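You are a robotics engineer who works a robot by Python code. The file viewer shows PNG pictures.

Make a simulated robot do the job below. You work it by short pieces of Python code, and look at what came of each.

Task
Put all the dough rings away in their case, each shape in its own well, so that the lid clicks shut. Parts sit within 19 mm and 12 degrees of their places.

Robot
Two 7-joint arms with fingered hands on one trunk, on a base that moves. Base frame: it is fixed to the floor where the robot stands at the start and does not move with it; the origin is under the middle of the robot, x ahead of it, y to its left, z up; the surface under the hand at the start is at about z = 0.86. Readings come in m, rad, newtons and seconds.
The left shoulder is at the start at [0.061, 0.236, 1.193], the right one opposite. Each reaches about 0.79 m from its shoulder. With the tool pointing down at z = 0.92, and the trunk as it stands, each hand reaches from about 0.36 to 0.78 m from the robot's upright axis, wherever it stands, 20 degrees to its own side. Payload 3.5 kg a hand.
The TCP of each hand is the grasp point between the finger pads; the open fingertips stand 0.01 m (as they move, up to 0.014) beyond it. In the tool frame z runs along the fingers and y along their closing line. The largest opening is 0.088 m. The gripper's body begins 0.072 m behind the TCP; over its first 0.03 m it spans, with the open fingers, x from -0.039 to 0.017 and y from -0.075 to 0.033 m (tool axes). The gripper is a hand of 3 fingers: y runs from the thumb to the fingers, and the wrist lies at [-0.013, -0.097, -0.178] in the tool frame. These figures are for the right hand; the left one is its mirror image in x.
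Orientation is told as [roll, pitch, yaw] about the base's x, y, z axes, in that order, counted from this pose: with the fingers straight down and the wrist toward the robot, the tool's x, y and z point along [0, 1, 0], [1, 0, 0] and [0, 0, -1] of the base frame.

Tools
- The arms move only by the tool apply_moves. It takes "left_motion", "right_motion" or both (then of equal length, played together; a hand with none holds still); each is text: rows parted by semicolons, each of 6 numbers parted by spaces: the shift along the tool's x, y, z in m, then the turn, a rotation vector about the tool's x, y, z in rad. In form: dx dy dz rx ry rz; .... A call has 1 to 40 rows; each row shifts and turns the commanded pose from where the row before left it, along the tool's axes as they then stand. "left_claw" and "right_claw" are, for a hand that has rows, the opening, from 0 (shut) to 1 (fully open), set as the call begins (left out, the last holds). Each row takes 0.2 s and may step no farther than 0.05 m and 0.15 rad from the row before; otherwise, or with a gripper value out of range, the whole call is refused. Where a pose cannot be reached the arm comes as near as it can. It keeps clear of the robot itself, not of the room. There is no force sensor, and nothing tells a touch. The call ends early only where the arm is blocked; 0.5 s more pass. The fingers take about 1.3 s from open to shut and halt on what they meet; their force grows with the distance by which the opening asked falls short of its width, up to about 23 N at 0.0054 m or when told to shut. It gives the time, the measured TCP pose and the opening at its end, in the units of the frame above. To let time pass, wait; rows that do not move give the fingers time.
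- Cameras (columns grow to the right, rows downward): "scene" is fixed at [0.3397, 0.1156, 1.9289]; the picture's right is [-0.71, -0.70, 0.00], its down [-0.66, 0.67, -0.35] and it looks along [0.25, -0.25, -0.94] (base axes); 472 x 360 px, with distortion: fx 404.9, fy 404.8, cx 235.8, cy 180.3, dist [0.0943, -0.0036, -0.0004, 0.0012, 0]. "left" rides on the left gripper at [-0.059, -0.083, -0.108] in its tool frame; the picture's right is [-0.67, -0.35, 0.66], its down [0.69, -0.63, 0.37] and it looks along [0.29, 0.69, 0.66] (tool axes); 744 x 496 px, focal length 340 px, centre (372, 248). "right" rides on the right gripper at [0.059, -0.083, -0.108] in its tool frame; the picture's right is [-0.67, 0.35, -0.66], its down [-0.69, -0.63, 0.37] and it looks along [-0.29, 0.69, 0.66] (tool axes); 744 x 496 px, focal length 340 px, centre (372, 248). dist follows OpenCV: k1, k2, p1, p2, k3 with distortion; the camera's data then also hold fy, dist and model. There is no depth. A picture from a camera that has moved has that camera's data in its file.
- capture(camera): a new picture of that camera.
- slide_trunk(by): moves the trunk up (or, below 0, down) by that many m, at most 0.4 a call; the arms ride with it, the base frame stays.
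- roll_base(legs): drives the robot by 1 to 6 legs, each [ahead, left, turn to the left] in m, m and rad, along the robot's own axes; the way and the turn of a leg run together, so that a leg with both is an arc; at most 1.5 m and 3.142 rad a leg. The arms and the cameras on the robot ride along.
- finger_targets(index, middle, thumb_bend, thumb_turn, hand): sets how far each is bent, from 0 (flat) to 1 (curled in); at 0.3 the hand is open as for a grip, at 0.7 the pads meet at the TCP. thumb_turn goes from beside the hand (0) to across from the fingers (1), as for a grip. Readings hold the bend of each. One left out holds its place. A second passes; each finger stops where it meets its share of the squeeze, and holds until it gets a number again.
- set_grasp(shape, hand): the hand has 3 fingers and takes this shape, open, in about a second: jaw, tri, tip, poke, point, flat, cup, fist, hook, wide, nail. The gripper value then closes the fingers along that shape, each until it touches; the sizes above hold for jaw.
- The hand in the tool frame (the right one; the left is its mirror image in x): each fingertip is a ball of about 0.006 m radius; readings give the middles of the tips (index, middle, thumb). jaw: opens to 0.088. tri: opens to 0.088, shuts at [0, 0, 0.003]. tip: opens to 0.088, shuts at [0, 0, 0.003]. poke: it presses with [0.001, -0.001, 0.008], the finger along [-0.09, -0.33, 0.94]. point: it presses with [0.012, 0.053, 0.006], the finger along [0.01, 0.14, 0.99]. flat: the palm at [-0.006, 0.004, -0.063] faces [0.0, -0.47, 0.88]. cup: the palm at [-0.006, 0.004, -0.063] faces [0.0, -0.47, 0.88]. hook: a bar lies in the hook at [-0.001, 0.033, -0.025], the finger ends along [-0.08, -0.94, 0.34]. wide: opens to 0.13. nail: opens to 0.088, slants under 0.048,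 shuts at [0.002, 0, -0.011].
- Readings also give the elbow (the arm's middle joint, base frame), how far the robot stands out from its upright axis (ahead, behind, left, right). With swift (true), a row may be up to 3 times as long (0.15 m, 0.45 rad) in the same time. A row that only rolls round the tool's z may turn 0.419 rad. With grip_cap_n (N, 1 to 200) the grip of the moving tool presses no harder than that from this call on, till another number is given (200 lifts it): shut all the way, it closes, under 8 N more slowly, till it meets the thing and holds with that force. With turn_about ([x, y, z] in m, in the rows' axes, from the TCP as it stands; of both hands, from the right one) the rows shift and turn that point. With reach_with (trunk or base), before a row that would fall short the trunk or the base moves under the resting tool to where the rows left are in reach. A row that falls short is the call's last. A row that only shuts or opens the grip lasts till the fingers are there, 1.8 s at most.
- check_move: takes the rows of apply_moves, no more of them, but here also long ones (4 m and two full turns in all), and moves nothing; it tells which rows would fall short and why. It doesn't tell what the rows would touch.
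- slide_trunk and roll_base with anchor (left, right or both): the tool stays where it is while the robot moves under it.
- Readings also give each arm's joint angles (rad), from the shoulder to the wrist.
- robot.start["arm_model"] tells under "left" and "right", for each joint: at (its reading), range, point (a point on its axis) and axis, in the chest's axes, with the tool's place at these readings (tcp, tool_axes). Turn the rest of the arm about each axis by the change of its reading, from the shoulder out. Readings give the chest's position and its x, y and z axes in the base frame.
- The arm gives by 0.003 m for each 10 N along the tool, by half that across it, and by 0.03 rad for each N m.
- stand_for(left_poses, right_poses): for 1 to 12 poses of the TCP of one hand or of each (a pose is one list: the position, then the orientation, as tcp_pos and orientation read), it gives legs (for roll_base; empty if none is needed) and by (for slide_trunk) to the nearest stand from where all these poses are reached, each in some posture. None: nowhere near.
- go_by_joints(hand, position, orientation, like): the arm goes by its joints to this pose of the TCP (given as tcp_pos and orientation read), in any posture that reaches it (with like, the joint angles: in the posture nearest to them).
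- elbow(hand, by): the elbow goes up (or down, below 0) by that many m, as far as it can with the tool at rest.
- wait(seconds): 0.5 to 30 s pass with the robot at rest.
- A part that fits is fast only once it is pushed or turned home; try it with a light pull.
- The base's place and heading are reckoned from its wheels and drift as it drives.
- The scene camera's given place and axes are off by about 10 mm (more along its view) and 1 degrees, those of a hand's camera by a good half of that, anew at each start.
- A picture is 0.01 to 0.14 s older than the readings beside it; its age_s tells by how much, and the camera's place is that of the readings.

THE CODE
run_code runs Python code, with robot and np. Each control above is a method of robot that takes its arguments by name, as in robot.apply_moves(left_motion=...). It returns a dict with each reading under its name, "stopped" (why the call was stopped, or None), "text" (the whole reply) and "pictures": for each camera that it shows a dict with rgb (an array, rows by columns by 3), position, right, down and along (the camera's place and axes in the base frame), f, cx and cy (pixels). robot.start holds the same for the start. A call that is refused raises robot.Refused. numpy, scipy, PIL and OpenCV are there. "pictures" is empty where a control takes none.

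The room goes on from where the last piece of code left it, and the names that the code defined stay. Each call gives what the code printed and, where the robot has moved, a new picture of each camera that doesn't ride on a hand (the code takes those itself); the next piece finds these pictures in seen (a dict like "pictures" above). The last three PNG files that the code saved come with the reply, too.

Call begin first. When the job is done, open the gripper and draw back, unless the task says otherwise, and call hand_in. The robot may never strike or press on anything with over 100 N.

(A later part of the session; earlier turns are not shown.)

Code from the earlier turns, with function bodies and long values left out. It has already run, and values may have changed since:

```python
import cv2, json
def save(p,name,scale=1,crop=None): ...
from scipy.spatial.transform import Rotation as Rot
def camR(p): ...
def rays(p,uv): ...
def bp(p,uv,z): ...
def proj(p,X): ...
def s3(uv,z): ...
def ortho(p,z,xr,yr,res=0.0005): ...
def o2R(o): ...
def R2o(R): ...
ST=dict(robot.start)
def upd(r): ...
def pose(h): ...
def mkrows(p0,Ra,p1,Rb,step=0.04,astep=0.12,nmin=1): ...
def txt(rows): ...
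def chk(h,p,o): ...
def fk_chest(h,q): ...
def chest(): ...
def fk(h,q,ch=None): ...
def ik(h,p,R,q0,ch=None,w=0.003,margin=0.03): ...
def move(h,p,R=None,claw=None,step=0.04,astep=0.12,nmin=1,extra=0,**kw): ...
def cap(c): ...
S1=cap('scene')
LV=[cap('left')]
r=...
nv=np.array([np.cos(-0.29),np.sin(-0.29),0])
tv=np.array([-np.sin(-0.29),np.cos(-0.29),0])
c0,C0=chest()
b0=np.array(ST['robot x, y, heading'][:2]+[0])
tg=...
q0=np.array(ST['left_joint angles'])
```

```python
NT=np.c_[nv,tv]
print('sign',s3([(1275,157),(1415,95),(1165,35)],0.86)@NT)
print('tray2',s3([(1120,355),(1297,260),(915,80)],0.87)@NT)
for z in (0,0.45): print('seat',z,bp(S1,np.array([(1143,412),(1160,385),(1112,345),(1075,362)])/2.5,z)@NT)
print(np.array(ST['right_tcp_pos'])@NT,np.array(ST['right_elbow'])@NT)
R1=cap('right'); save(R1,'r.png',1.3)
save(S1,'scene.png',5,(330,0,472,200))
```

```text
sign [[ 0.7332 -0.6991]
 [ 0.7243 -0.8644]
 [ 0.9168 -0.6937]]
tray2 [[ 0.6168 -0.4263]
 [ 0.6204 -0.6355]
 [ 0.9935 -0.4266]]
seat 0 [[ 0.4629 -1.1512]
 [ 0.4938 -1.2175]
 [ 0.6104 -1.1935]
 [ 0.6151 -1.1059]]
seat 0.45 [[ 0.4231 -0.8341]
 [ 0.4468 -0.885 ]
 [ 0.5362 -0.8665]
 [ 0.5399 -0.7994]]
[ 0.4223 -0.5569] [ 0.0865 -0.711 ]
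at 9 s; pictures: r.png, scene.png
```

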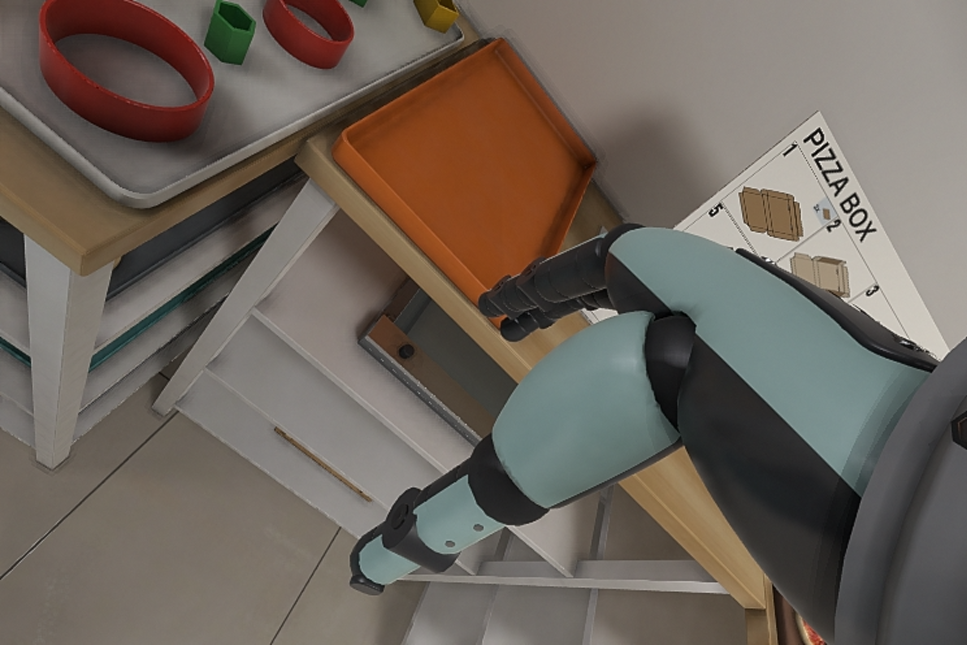

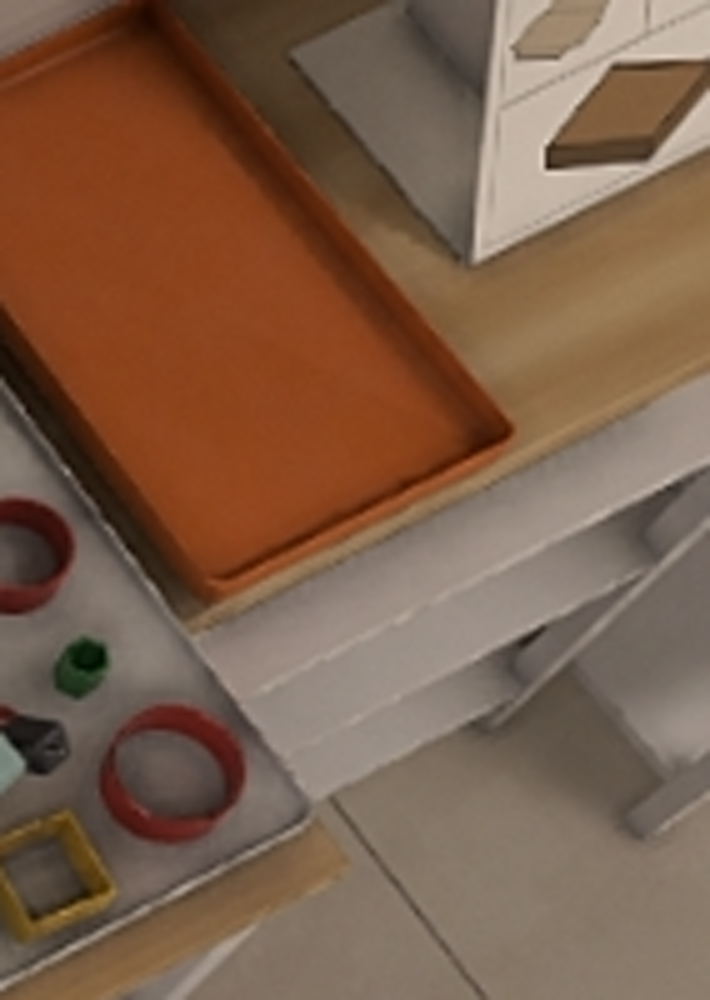

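```python
def W(n,t,z): return n*nv+t*tv+np.array([0,0,z])
move('right',W(0.37,-0.56,1.10),[0,0,-0.29]); print(ST['right_elbow'],ST['stands out'])
r=upd(robot.roll_base(legs=[[0.05,-0.08,0]])); print(ST['robot x, y, heading'],ST['left_tcp_pos'])
def status(h='left'):
    p,R=pose(h); print('tcp',p,'nt',p@NT,'o',np.array(ST[h+'_orientation']),'w',ST[h+'_width'],'elb',np.array(ST[h+'_elbow'])@NT,ST[h+'_elbow'][2],'q',ST[h+'_joint angles'],'out',ST['stands out'])
status()
SV=[cap('left')]
for p,o in [(W(0.62,-0.12,1.05),[0,0,-0.3]),(W(0.70,-0.15,1.0),[0,0,-0.5]),(W(0.66,-0.28,1.03),[0,0,-0.7])]:
    print(chk('left',p,o)[:100])
    r=move('left',p,o,step=0.03); status(); SV.append(cap('left'))
    if r['stopped']: break
for i in range(1,len(SV)): save(SV[i],'v%d.png'%i,1.3)
```

```text
move err [ 0.002  -0.0034 -0.0004] [0.0006 0.0019 0.007 ] the tool's z of: [1.047, -1.047]
trunk travel left (down, up): [-0.18, 0.275]
robot x, y, heading: [-0.0302, -0.1664, -0.291]
stands out: [0.648, 0.264, 0.401, 0.61]
chest position: [0.0029, -0.1773, 1.1001]
chest axes: [[0.938, -0.2827, -0.2005], [0.2888, 0.9574, 0.0011], [0.1916, -0.0589, 0.9797]]
[-0.1331, -0.7054, 1.1215] [0.648, 0.264, 0.401, 0.61]
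[-0.0066, -0.2597, -0.29] [0.5781, -0.3491, 1.0618]
tcp [ 0.5781 -0.3491  1.0618] nt [ 0.6538 -0.1692] o [-0.001 -0.002 -0.29 ] w 0.0875 elb [0.4488 0.0791] 1.1088 q [1.595, 0.735, -0.752, 1.677, 1.744, -2.22, 1.838] out [0.648, 0.262, 0.401, 0.61]
every row is in reach
left fingertips at the last pose, as now bent (base frame): [[0.606, -0.311, 1
tcp [ 0.5609 -0.2928  1.0505] nt [ 0.6212 -0.1202] o [-0.001 -0.003 -0.299] w 0.0875 elb [0.4247 0.1344] 1.1066 q [1.497, 0.915, -0.717, 1.897, 1.815, -2.203, 1.868] out [0.615, 0.262, 0.455, 0.61]
every row is in reach
left fingertips at the last pose, as now bent (base frame): [[0.668, -0.371, 0
move err [-0.0018 -0.0002 -0.0026] [0.0007 0.0076 0.002 ] t the tool's z of: [1.745, -1.745]
trunk travel left (down, up): [-0.18, 0.274]
robot x, y, heading: [-0.0067, -0.2594, -0.29]
stands out: [0.695, 0.262, 0.407, 0.61]
chest position: [0.0258, -0.2693, 1.0996]
chest axes: [[0.9379, -0.2829, -0.2009], [0.289, 0.9573, 0.0014], [0.192, -0.0594, 0.9796]]
tcp [ 0.6261 -0.3441  0.9974] nt [ 0.6984 -0.1507] o [-0.003  0.007 -0.498] w 0.0875 elb [0.4415 0.0835] 1.0502 q [1.393, 0.668, -0.625, 1.548, 1.477, -1.932, 1.302] out [0.695, 0.262, 0.407, 0.61]
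every row is in reach
left fingertips at the last pose, as now bent (base frame): [[0.587, -0.491, 1
move err [-0.0014  0.0018  0.0022] [ 0.006  -0.0038 -0.002 ]  the tool's z of: [1.571, -1.571]
trunk travel left (down, up): [-0.18, 0.274]
robot x, y, heading: [-0.0067, -0.2594, -0.29]
stands out: [0.654, 0.262, 0.32, 0.611]
chest position: [0.0253, -0.2694, 1.0994]
chest axes: [[0.9379, -0.283, -0.2007], [0.2891, 0.9573, 0.0016], [0.1917, -0.0595, 0.9797]]
tcp [ 0.551  -0.4552  1.0322] nt [ 0.6582 -0.2786] o [ 0.007  0.001 -0.702] w 0.0875 elb [0.4632 0.0009] 1.0758 q [1.567, 0.442, -0.698, 1.482, 1.518, -1.977, 1.339] out [0.654, 0.262, 0.32, 0.611]
at 16 s; pictures: scene, v1.png, v2.png, v3.png
```

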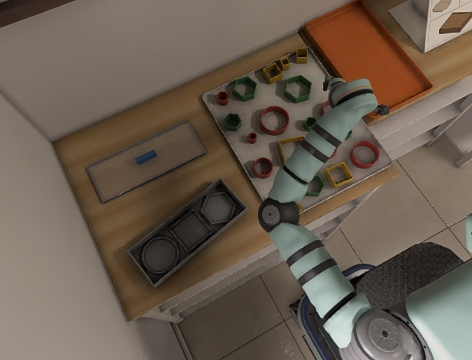

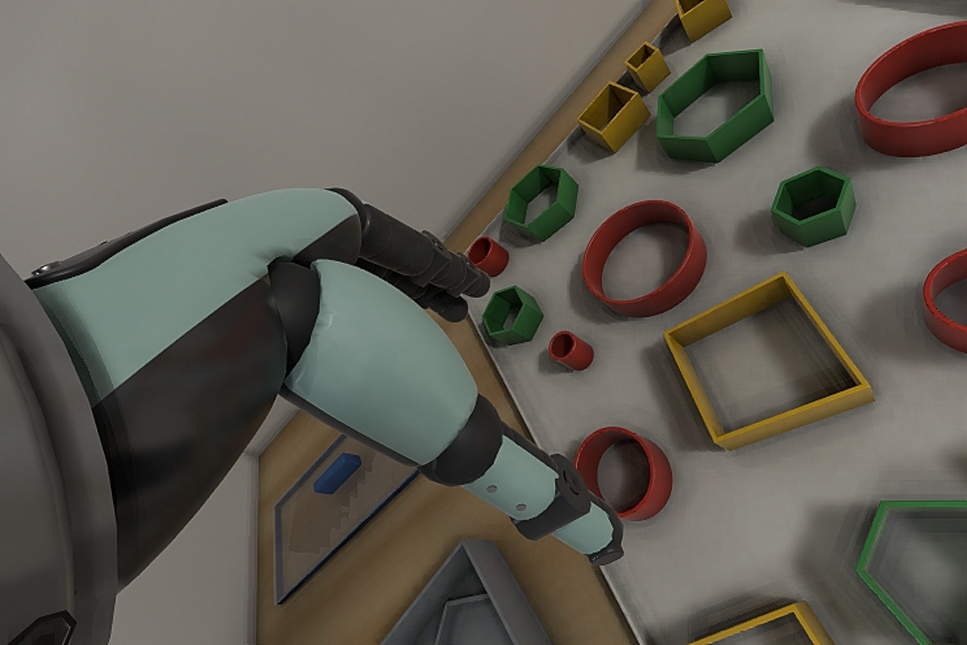

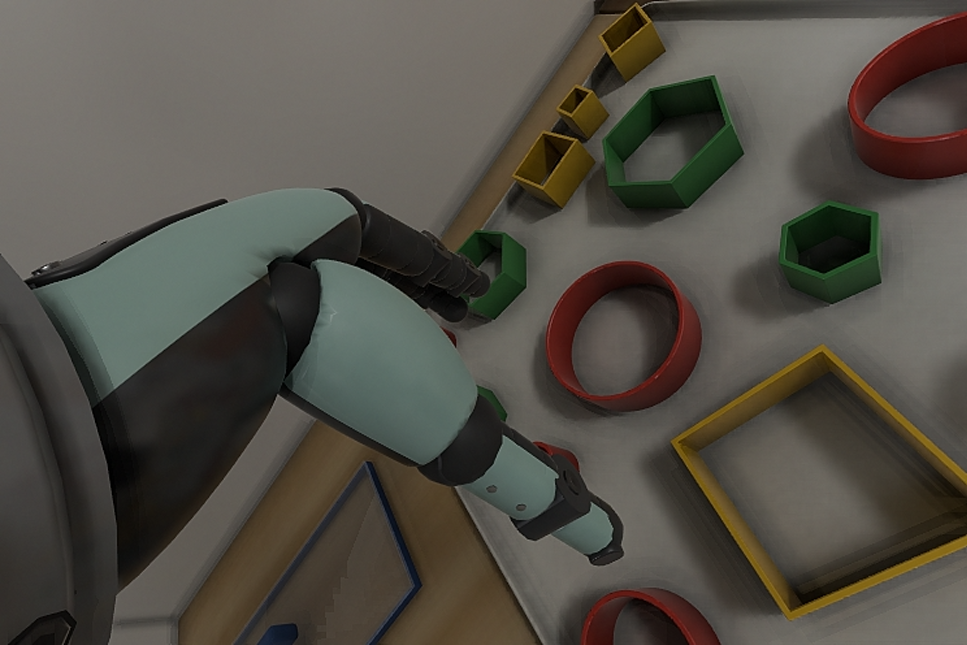

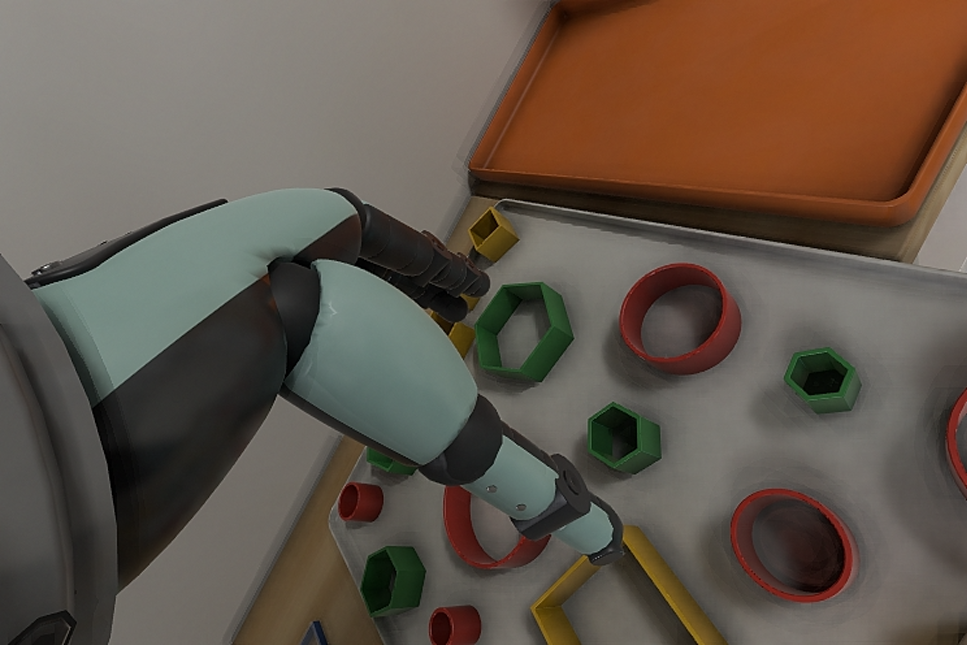

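```python
for p,o in [(W(0.56,-0.24,1.03),[0,0,-1.2]),(W(0.56,-0.08,1.0),[0,0,-1.3]),(W(0.70,-0.03,1.0),[0,0,-0.9]),(W(0.74,-0.10,0.99),[0,0,-0.1]),(W(0.66,-0.08,1.0),[0,0,0.3]),(W(0.60,0.15,1.02),[0,0,0.2]),(W(0.60,0.25,0.99),[0,0,-0.2])]:
    t=chk('left',p,o)
    if not t.startswith('every'): print('skip',t[:200]); continue
    r=move('left',p,o,step=0.03); status(); SV.append(cap('left'))
    if r['stopped']: break
print(len(SV))
def mont(ims,name,scale=1,cols=2):
    ims=[(i['rgb'] if isinstance(i,dict) else i) for i in ims]
    while len(ims)%cols: ims.append(np.zeros_like(ims[0]))
    save(np.vstack([np.hstack(ims[i:i+cols]) for i in range(0,len(ims),cols)]),name,scale)
mont(SV[4:8],'m1.png'); mont(SV[8:],'m2.png')
save(SV[2],'z.png',4,(400,40,720,330))
```

```text
tcp [ 0.4686 -0.391   1.0295] nt [ 0.5608 -0.2407] o [ 0.001 -0.009 -1.202] w 0.0875 elb [0.4446 0.0698] 1.0402 q [1.381, 0.616, -0.562, 1.899, 1.822, -1.972, 1.045] out [0.545, 0.262, 0.389, 0.61]
tcp [ 0.514  -0.2371  0.999 ] nt [ 0.5603 -0.0802] o [-0.004  0.004 -1.296] w 0.0875 elb [0.369  0.1817] 1.0024 q [1.016, 0.918, -0.237, 1.983, 2.063, -1.965, 0.627] out [0.54, 0.262, 0.508, 0.609]
tcp [ 0.6616 -0.2288  1.0015] nt [ 0.6994 -0.0301] o [-0.001  0.001 -0.909] w 0.0875 elb [0.4063 0.1388] 1.0248 q [1.196, 0.798, -0.269, 1.466, 1.719, -1.904, 0.552] out [0.692, 0.262, 0.465, 0.61]
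move err [ 0.0021 -0.001   0.002 ] [-0.0009 -0.009   0.007 ] t the tool's z of: [1.571, -1.222]
trunk travel left (down, up): [-0.18, 0.274]
robot x, y, heading: [-0.0067, -0.2594, -0.29]
stands out: [0.735, 0.262, 0.388, 0.61]
chest position: [0.0254, -0.269, 1.1011]
chest axes: [[0.9381, -0.2829, -0.1997], [0.289, 0.9573, 0.0015], [0.1908, -0.0591, 0.9799]]
tcp [ 0.6826 -0.3084  0.992 ] nt [ 0.7423 -0.1003] o [ 0.    -0.009 -0.093] w 0.0875 elb [0.4475 0.0639] 1.0421 q [1.382, 0.585, -0.538, 1.363, 1.271, -2.075, 1.536] out [0.735, 0.262, 0.388, 0.61]
tcp [ 0.608  -0.2639  0.9989] nt [ 0.6581 -0.079 ] o [-0.001  0.     0.296] w 0.0875 elb [0.4348 0.1111] 1.0728 q [1.433, 0.794, -0.766, 1.716, 1.843, -2.613, 2.536] out [0.642, 0.262, 0.432, 0.61]
tcp [ 0.6181 -0.0283  1.0184] nt [0.6004 0.1496] o [0.006 0.004 0.202] w 0.0875 elb [0.2853 0.2622] 1.0898 q [0.909, 1.407, -0.284, 1.902, 1.728, -2.046, 1.721] out [0.586, 0.262, 0.583, 0.609]
tcp [0.6469 0.068  0.9905] nt [0.6004 0.2501] o [-0.003  0.001 -0.199] w 0.0875 elb [0.2469 0.2746] 1.0448 q [0.546, 1.325, 0.162, 1.621, 1.71, -1.723, 0.77] out [0.595, 0.262, 0.588, 0.609]
11
at 28 s; pictures: scene, m1.png, m2.png, z.png
```

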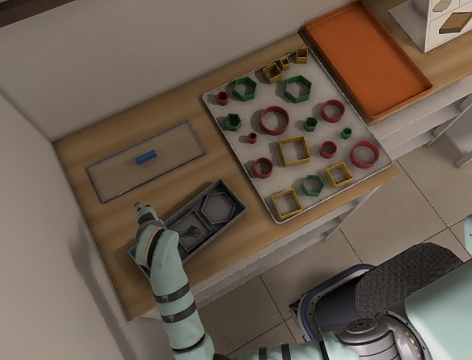

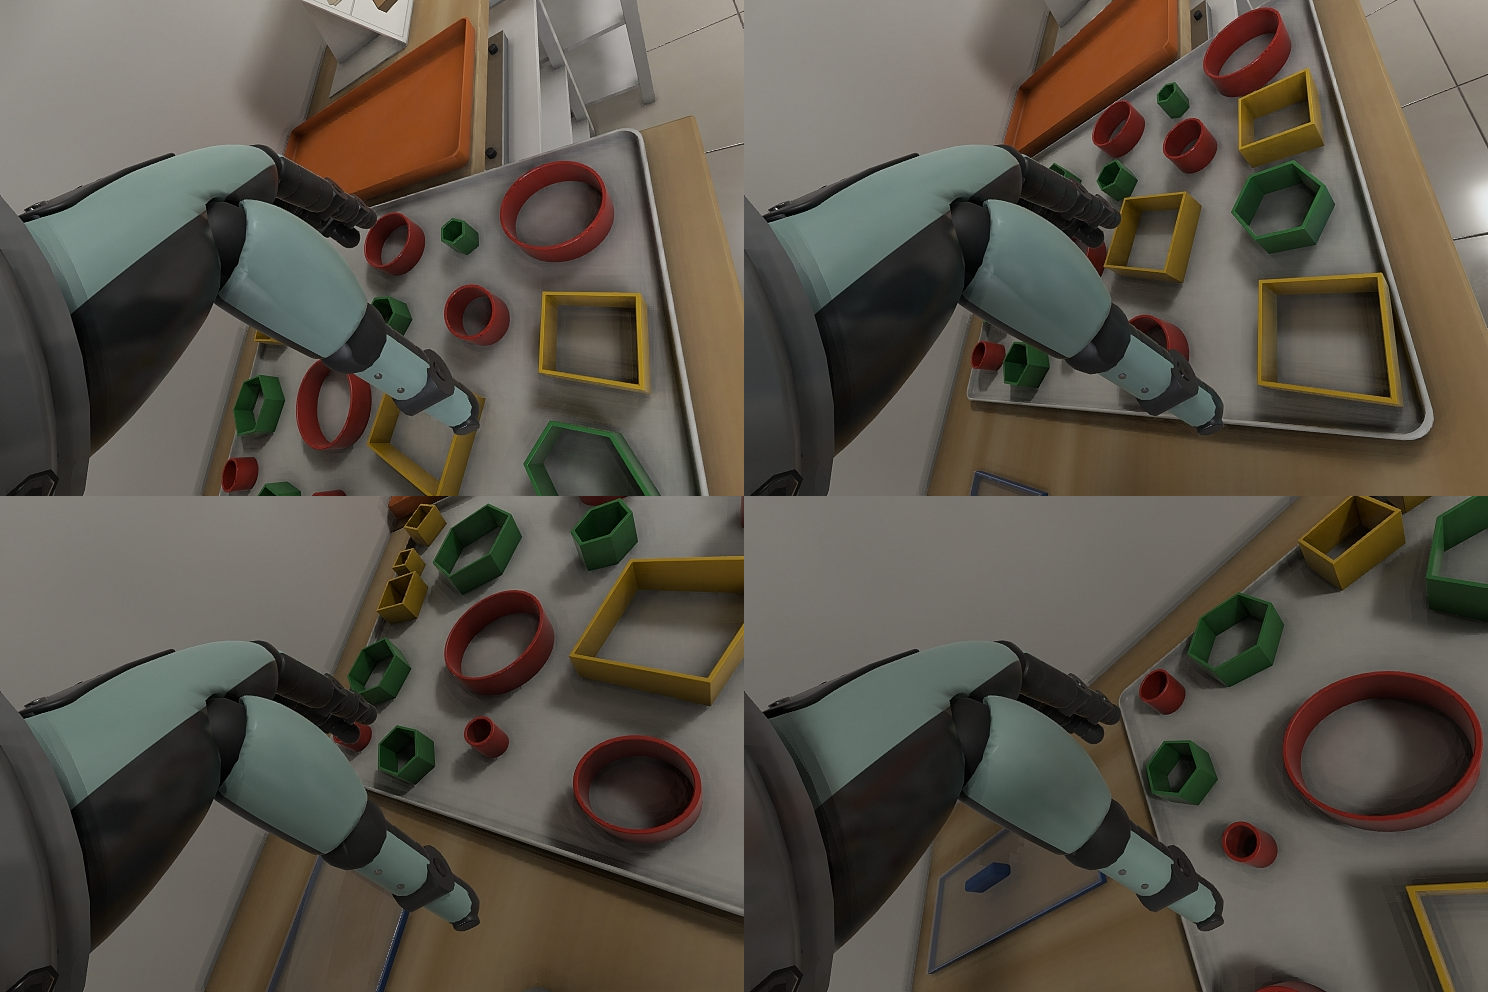

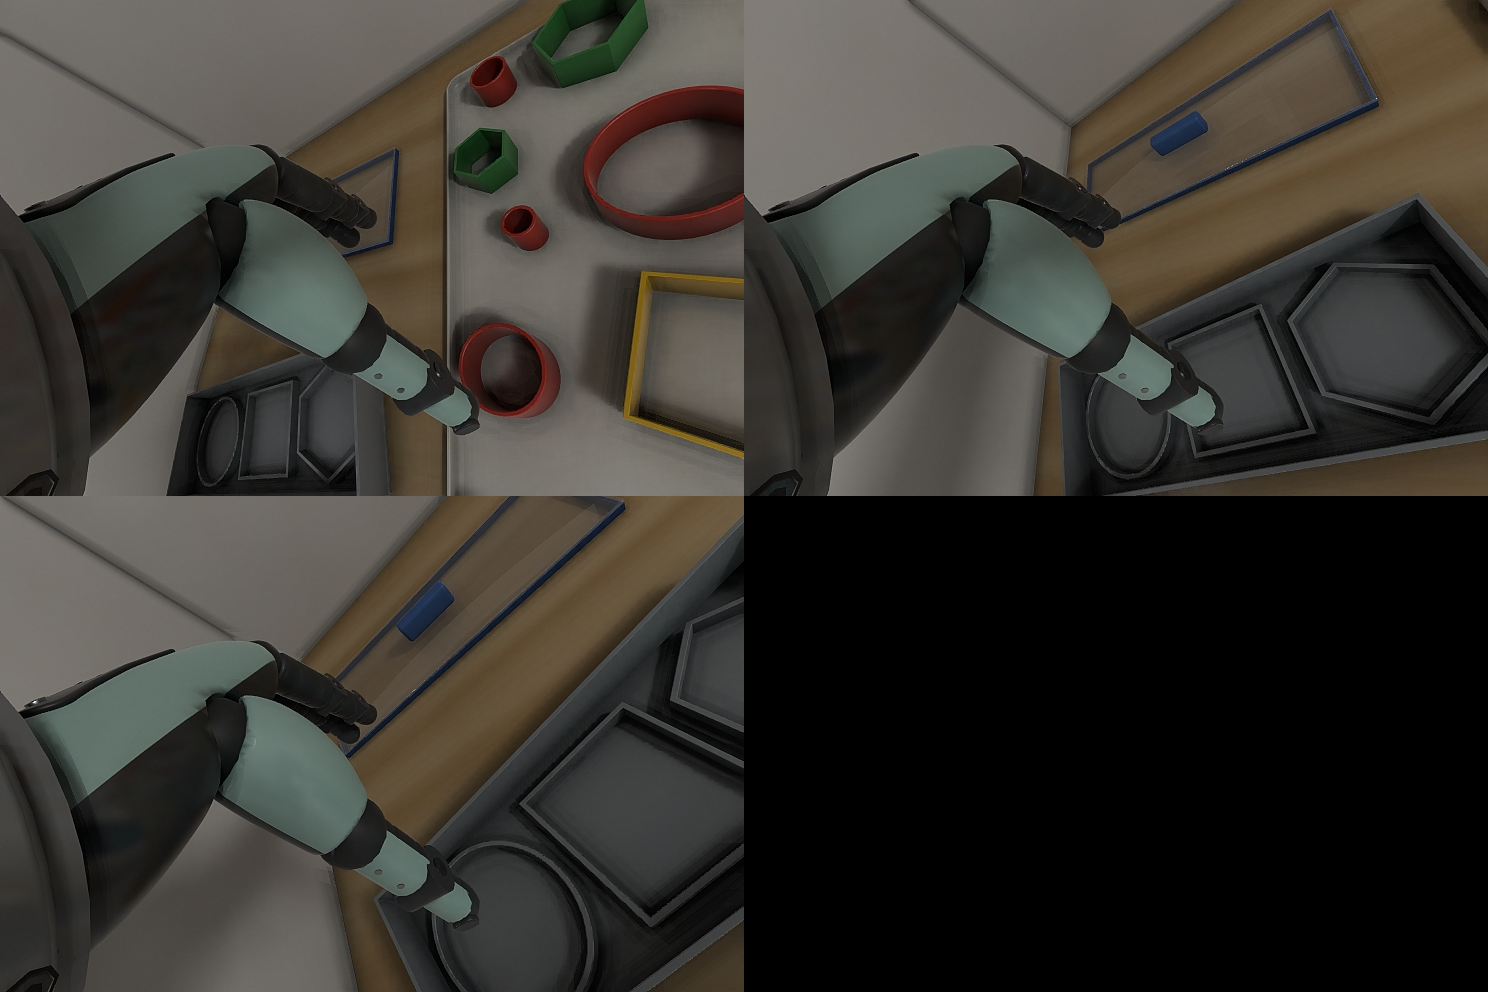

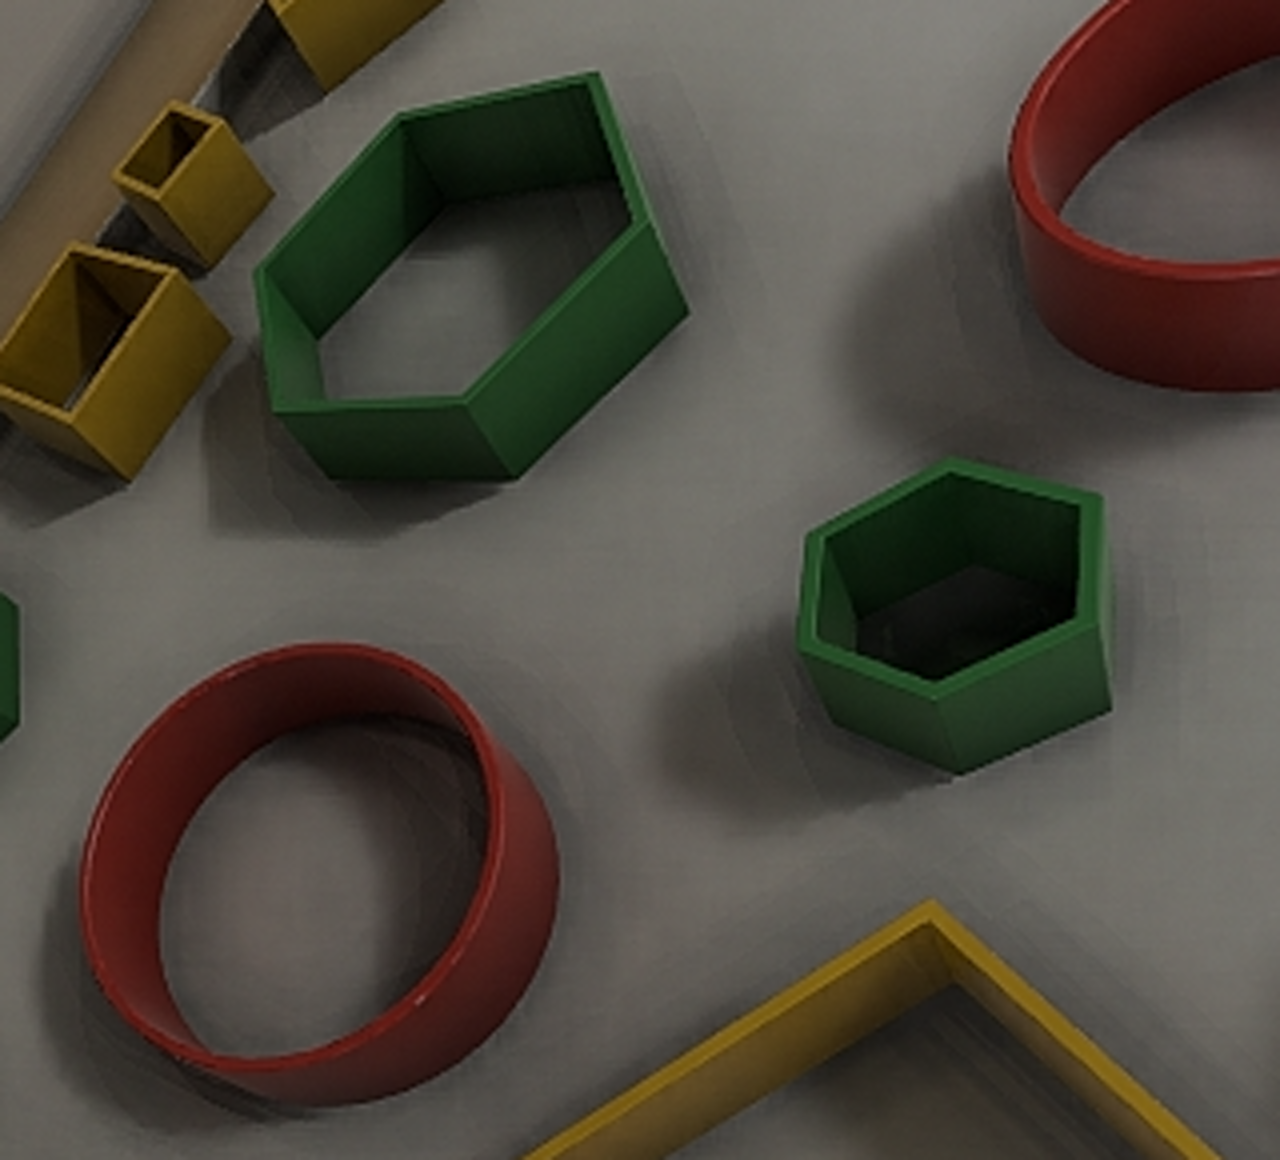

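```python
from scipy.ndimage import map_coordinates, gaussian_filter
def feats(p):
    if 'F' in p: return p['F']
    im=p['rgb'].astype(np.float32); R,G,B=im[...,0],im[...,1],im[...,2]
    F={'r':R-G,'g':G-R,'y':(R+G)/2-B,'k':(R+G+B)/3}
    M={'r':(R>1.7*G+3)&(R>1.7*B+3)&(G<1.5*B+8),'g':(G>1.45*R+2)&(G>1.3*B+2),'y':(G>2.1*B+2)&(R>G)&(R<1.65*G)}
    p['F']={k:gaussian_filter(v,0.6) for k,v in F.items()}; p['M']={k:v.astype(np.float32) for k,v in M.items()}
    return p['F']
for v in SV: feats(v)
mont([ (np.dstack([v['M']['r']+v['M']['y'],v['M']['g']+v['M']['y'],0*v['M']['r']])*255).astype(np.uint8) for v in (SV[1],SV[3],SV[4],SV[6])],'m1.png')
# nominal mount
for v in SV[:4]:
    p,R=v['tcp']; print(R.T@(v['position']-p), Rot.from_matrix(R.T@camR(v)).as_rotvec())
save(np.hstack([ortho(SV[1],0.89,(0.35,0.9),(-0.68,-0.13),0.0008),ortho(SV[4],0.89,(0.35,0.9),(-0.68,-0.13),0.0008)]),'o.png')
```

```text
[-0.0593 -0.0834 -0.1105] [-0.7239 -0.8172 -2.2834]
[-0.0603 -0.0841 -0.1087] [-0.7257 -0.8186 -2.2815]
[-0.0614 -0.0844 -0.1097] [-0.7268 -0.8157 -2.2824]
[-0.0615 -0.0827 -0.1071] [-0.7257 -0.8181 -2.2823]
at 28 s; pictures: m1.png, o.png
```

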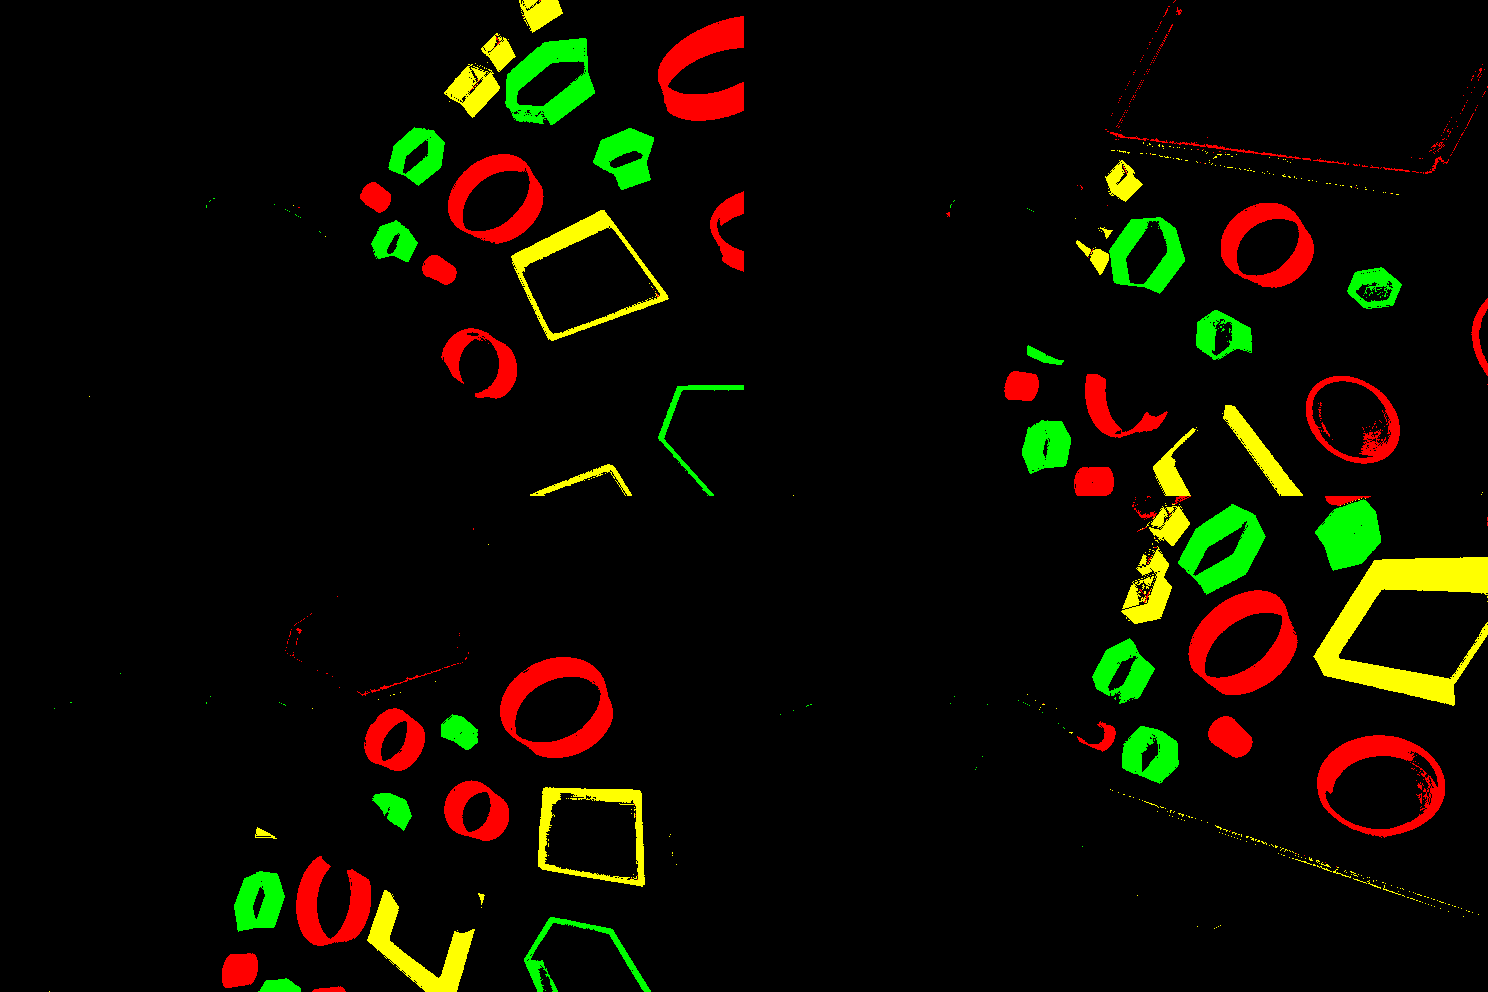

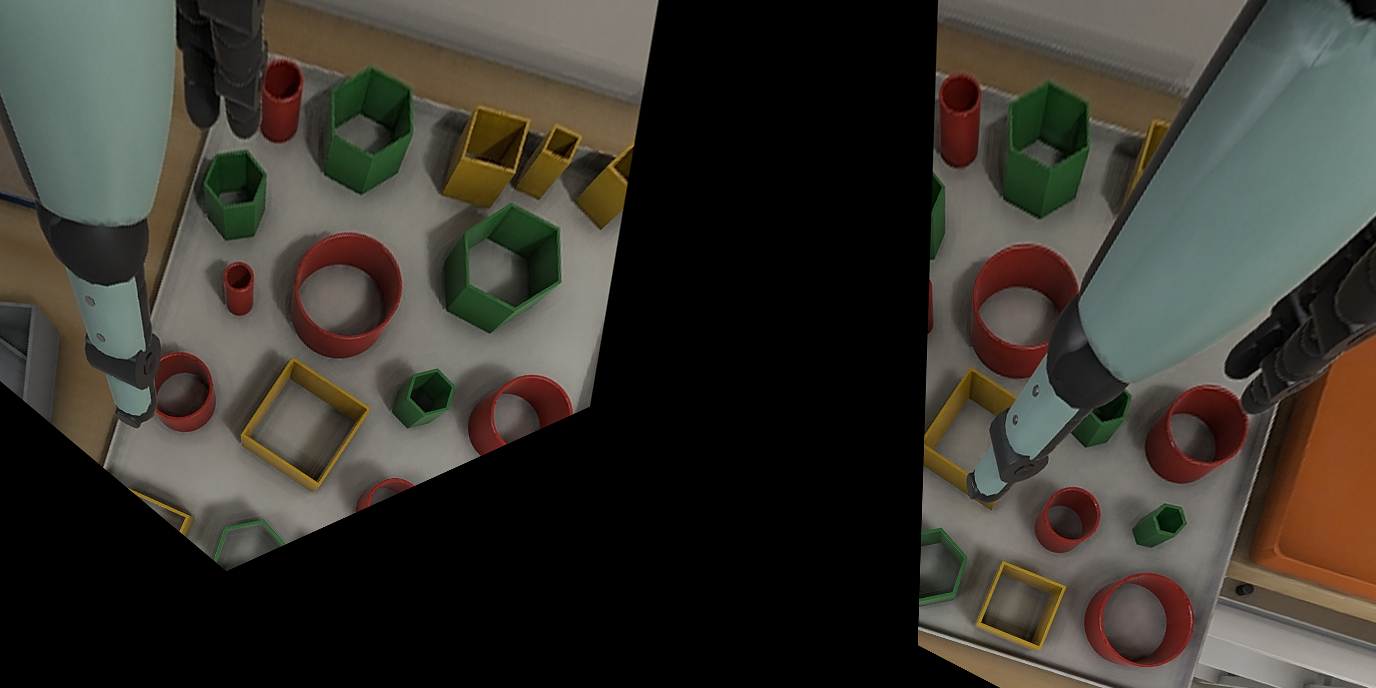

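```python
NS={'r':0,'g':6,'y':4}
def Rz(a): return Rot.from_euler('z',a).as_matrix()
class Ring:
    def __init__(s,name,c,D,yaw=0,H=0.035,w=0.0025,n=None,col=None):
        s.name=name; s.col=col or name[0]; s.n=NS[name[0]] if n is None else n
        s.c=np.array(c,float); s.R=Rz(yaw); s.D=D; s.H=H; s.w=w   # c = centre of TOP face, R z up
    @property
    def yaw(s): return np.arctan2(s.R[1,0],s.R[0,0])
    def copy(s):
        r=Ring.__new__(Ring); r.__dict__={k:(v.copy() if hasattr(v,'copy') else v) for k,v in s.__dict__.items()}; return r
    def __repr__(s): return '%s c=%s yaw=%.1f D=%.1f H=%.1f w=%.2f tilt=%s'%(s.name,s.c,np.degrees(s.yaw),s.D*1e3,s.H*1e3,s.w*1e3,np.round(np.degrees(s.R[:2,2]),1))
def unit_pts(n,N):
    if n==0:
        a=(np.arange(N)+.5)/N*2*np.pi; u=np.c_[np.cos(a),np.sin(a)]; return u,u
    m=max(3,N//n); U=[];Nn=[]
    for k in range(n):
        a=2*np.pi*k/n; nn=np.array([np.cos(a),np.sin(a)]); tt=np.array([-nn[1],nn[0]])
        for s_ in np.linspace(-0.85,0.85,m): U.append(nn+tt*s_*np.tan(np.pi/n)); Nn.append(nn)
    return np.array(U),np.array(Nn)
def gauge(n,xy):
    if n==0: return np.linalg.norm(xy,axis=-1)
    a=2*np.pi*np.arange(n)/n; return (xy@np.array([np.cos(a),np.sin(a)])).max(-1)
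def occl(r,P,o,eps=0.0003):
    Pl=(P-r.c)@r.R; ol=(o-r.c)@r.R; d=ol-Pl
    with np.errstate(all='ignore'):
        t0=(-r.H+eps-Pl[:,2])/d[:,2]; t1=(-eps-Pl[:,2])/d[:,2]
    a=np.clip(np.minimum(t0,t1),0,1); b=np.clip(np.maximum(t0,t1),0,1)
    ts=a[:,None]+(b-a)[:,None]*np.linspace(0,1,24)
    g=gauge(r.n,Pl[:,None,:2]+ts[...,None]*d[:,None,:2])
    return (b>a)&(g.min(1)<r.D/2-eps)&(g.max(1)>r.D/2-r.w+eps)
def lpts(r,U,inner,bot): return np.c_[U*(r.D/2-r.w*inner)[:,None],-r.H*bot]
def wpts(r,U,inner,bot): return lpts(r,U,inner,bot)@r.R.T+r.c
def samples(r,cam,others=(),N=48,bottoms=True):
    U,Nn=unit_pts(r.n,N); o=np.array(cam['position']); out=[]
    for inner,bot in ((0,0),(1,0))+(((0,1),(1,1)) if bottoms else ()):
        I=np.full(len(U),inner); Bt=np.full(len(U),bot); P=wpts(r,U,I,Bt)
        n3=np.c_[Nn,np.zeros(len(U))]@r.R.T*(1-2*inner); t3=np.cross(r.R[:,2],n3)
        vd=o-P; vd/=np.linalg.norm(vd,axis=1)[:,None]
        ok=((P-o)@camR(cam)[:,2])>0.03
        facing=(n3*vd).sum(1)
        if bot: ok&=(facing>0.08)&~occl(r,P,o)
        for q in others:
            if q is not r and q.name!=r.name and np.linalg.norm(q.c[:2]-r.c[:2])<0.2: ok&=~occl(q,P,o)
        uv=proj(cam,P); tg=proj(cam,P+1e-4*t3)-uv; tg/=np.linalg.norm(tg,axis=1)[:,None]+1e-12
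        nn=np.c_[-tg[:,1],tg[:,0]]; ins=proj(cam,P+1e-4*(r.R[:,2] if bot else -n3))-uv
        nn*=np.sign((nn*ins).sum(1))[:,None]   # points to the bright side
        h,w=cam['rgb'].shape[:2]; ok&=(uv[:,0]>4)&(uv[:,0]<w-5)&(uv[:,1]>4)&(uv[:,1]<h-5)
        out.append((U[ok],I[ok],Bt[ok],uv[ok],nn[ok],facing[ok]))
    return [np.concatenate(x) for x in zip(*out)]
def samp(img,uv): return map_coordinates(img,[uv[...,1],uv[...,0]],order=1,mode='nearest')
def match(r,cam,others=(),k=4,N=48,bottoms=True,thr=2.0):
    F=feats(cam)[r.col]; U,I,Bt,uv,nn,fc=samples(r,cam,others,N,bottoms)
    if len(U)==0: return None
    s=np.arange(-k-0.75,k+0.76,0.25); tt=np.c_[nn[:,1],-nn[:,0]]
    pr=sum(samp(F,uv[:,None]+s[None,:,None]*nn[:,None]+j*tt[:,None]) for j in(-1,0,1))/3
    g=pr[:,4:]-pr[:,:-4]; ss=s[2:-2]
    sc=g*np.exp(-0.5*(ss/(k*0.9))**2); sc[:,1:-1]*=(g[:,1:-1]>=g[:,:-2])&(g[:,1:-1]>=g[:,2:]); sc[:,0]=sc[:,-1]=0
    j=sc.argmax(1); ii=np.arange(len(j)); jj=np.clip(j,1,len(ss)-2)
    a,b,c=g[ii,jj-1],g[ii,jj],g[ii,jj+1]; d=ss[jj]+0.25*np.clip(0.5*(a-c)/(a-2*b+c-1e-9),-1,1)
    m=uv+d[:,None]*nn; ok=(sc[ii,j]>0)&(b>thr)
    if r.col in cam['M']: ok&=np.maximum(samp(cam['M'][r.col],m+1.0*nn),samp(cam['M'][r.col],m+2*nn))>0.5
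    if 'hm' in cam: ok&=samp(cam['hm'],m)<0.1
    if ok.sum()<3: return None
    return U[ok],I[ok],Bt[ok],m[ok],nn[ok],np.clip(b[ok]/8,0.3,1)
def resid(r,cam,M): return ((proj(cam,wpts(r,*M[:3]))-M[3])*M[4]).sum(1)*M[5]
def draw(cam,rings,scale=2,crop=None,bottoms=True,gain=1.0,N=96):
    im=cv2.resize(np.clip(cam['rgb']*float(gain),0,255).astype(np.uint8),None,fx=scale,fy=scale,interpolation=cv2.INTER_CUBIC)
    for r in rings:
        uv=samples(r,cam,rings,N,bottoms)[3]
        for u in uv: cv2.circle(im,tuple(np.round((u+0.5)*scale-0.5).astype(int).tolist()),1,(0,255,255) if r.col!='k' else (255,0,255),-1)
    if crop: im=im[int(crop[1]*scale):int(crop[3]*scale),int(crop[0]*scale):int(crop[2]*scale)]
    return im
def oinit(view,px,z=0.897):
    X=np.array([0.9-px[1]*0.0008,-0.13-px[0]*0.0008,0.89]); return bp(view,proj(view,X),z)[0]
ini={'r6':(1,(283,80),30,0),'r7':(1,(239,276),21,0),'r1':(1,(349,286),85,0),'r3':(4,(1207-688,425),63,0),'r4':(1,(184,383),50,0),'r5':(4,(1074-688,514),41,0),'r2':(4,(1146-688,620),75,0),
 'g2':(1,(372,112),65,32),'g4':(1,(236,177),45,0),'g1':(1,(514,254),76,26),'g5':(1,(431,390),33,16),'g6':(4,(1172-688,518),23,7),'g3':(4,(930-688,567),54,12),
 'y4':(1,(499,135),40,-14),'y6':(1,(563,143),20,-27),'y1':(1,(306,421),73,-33),'y3':(4,(1024-688,606),52,-23)}
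RG={k:Ring(k,oinit(SV[v[0]],v[1]),v[2]/1e3,np.radians(v[3])) for k,v in ini.items()}
RG['y5']=Ring('y5',bp(SV[2],[(628/1.3,31/1.3)],0.897)[0],0.03,np.radians(-45))
RG['y2']=Ring('y2',bp(SV[5],[(1323-744,335)],0.897)[0],0.063,np.radians(-23))
mont([draw(SV[i],list(RG.values()),1.5,(300,0,744,496)) for i in (1,3,4,5)],'m1.png')
```

```text
at 28 s; pictures: m1.png
```

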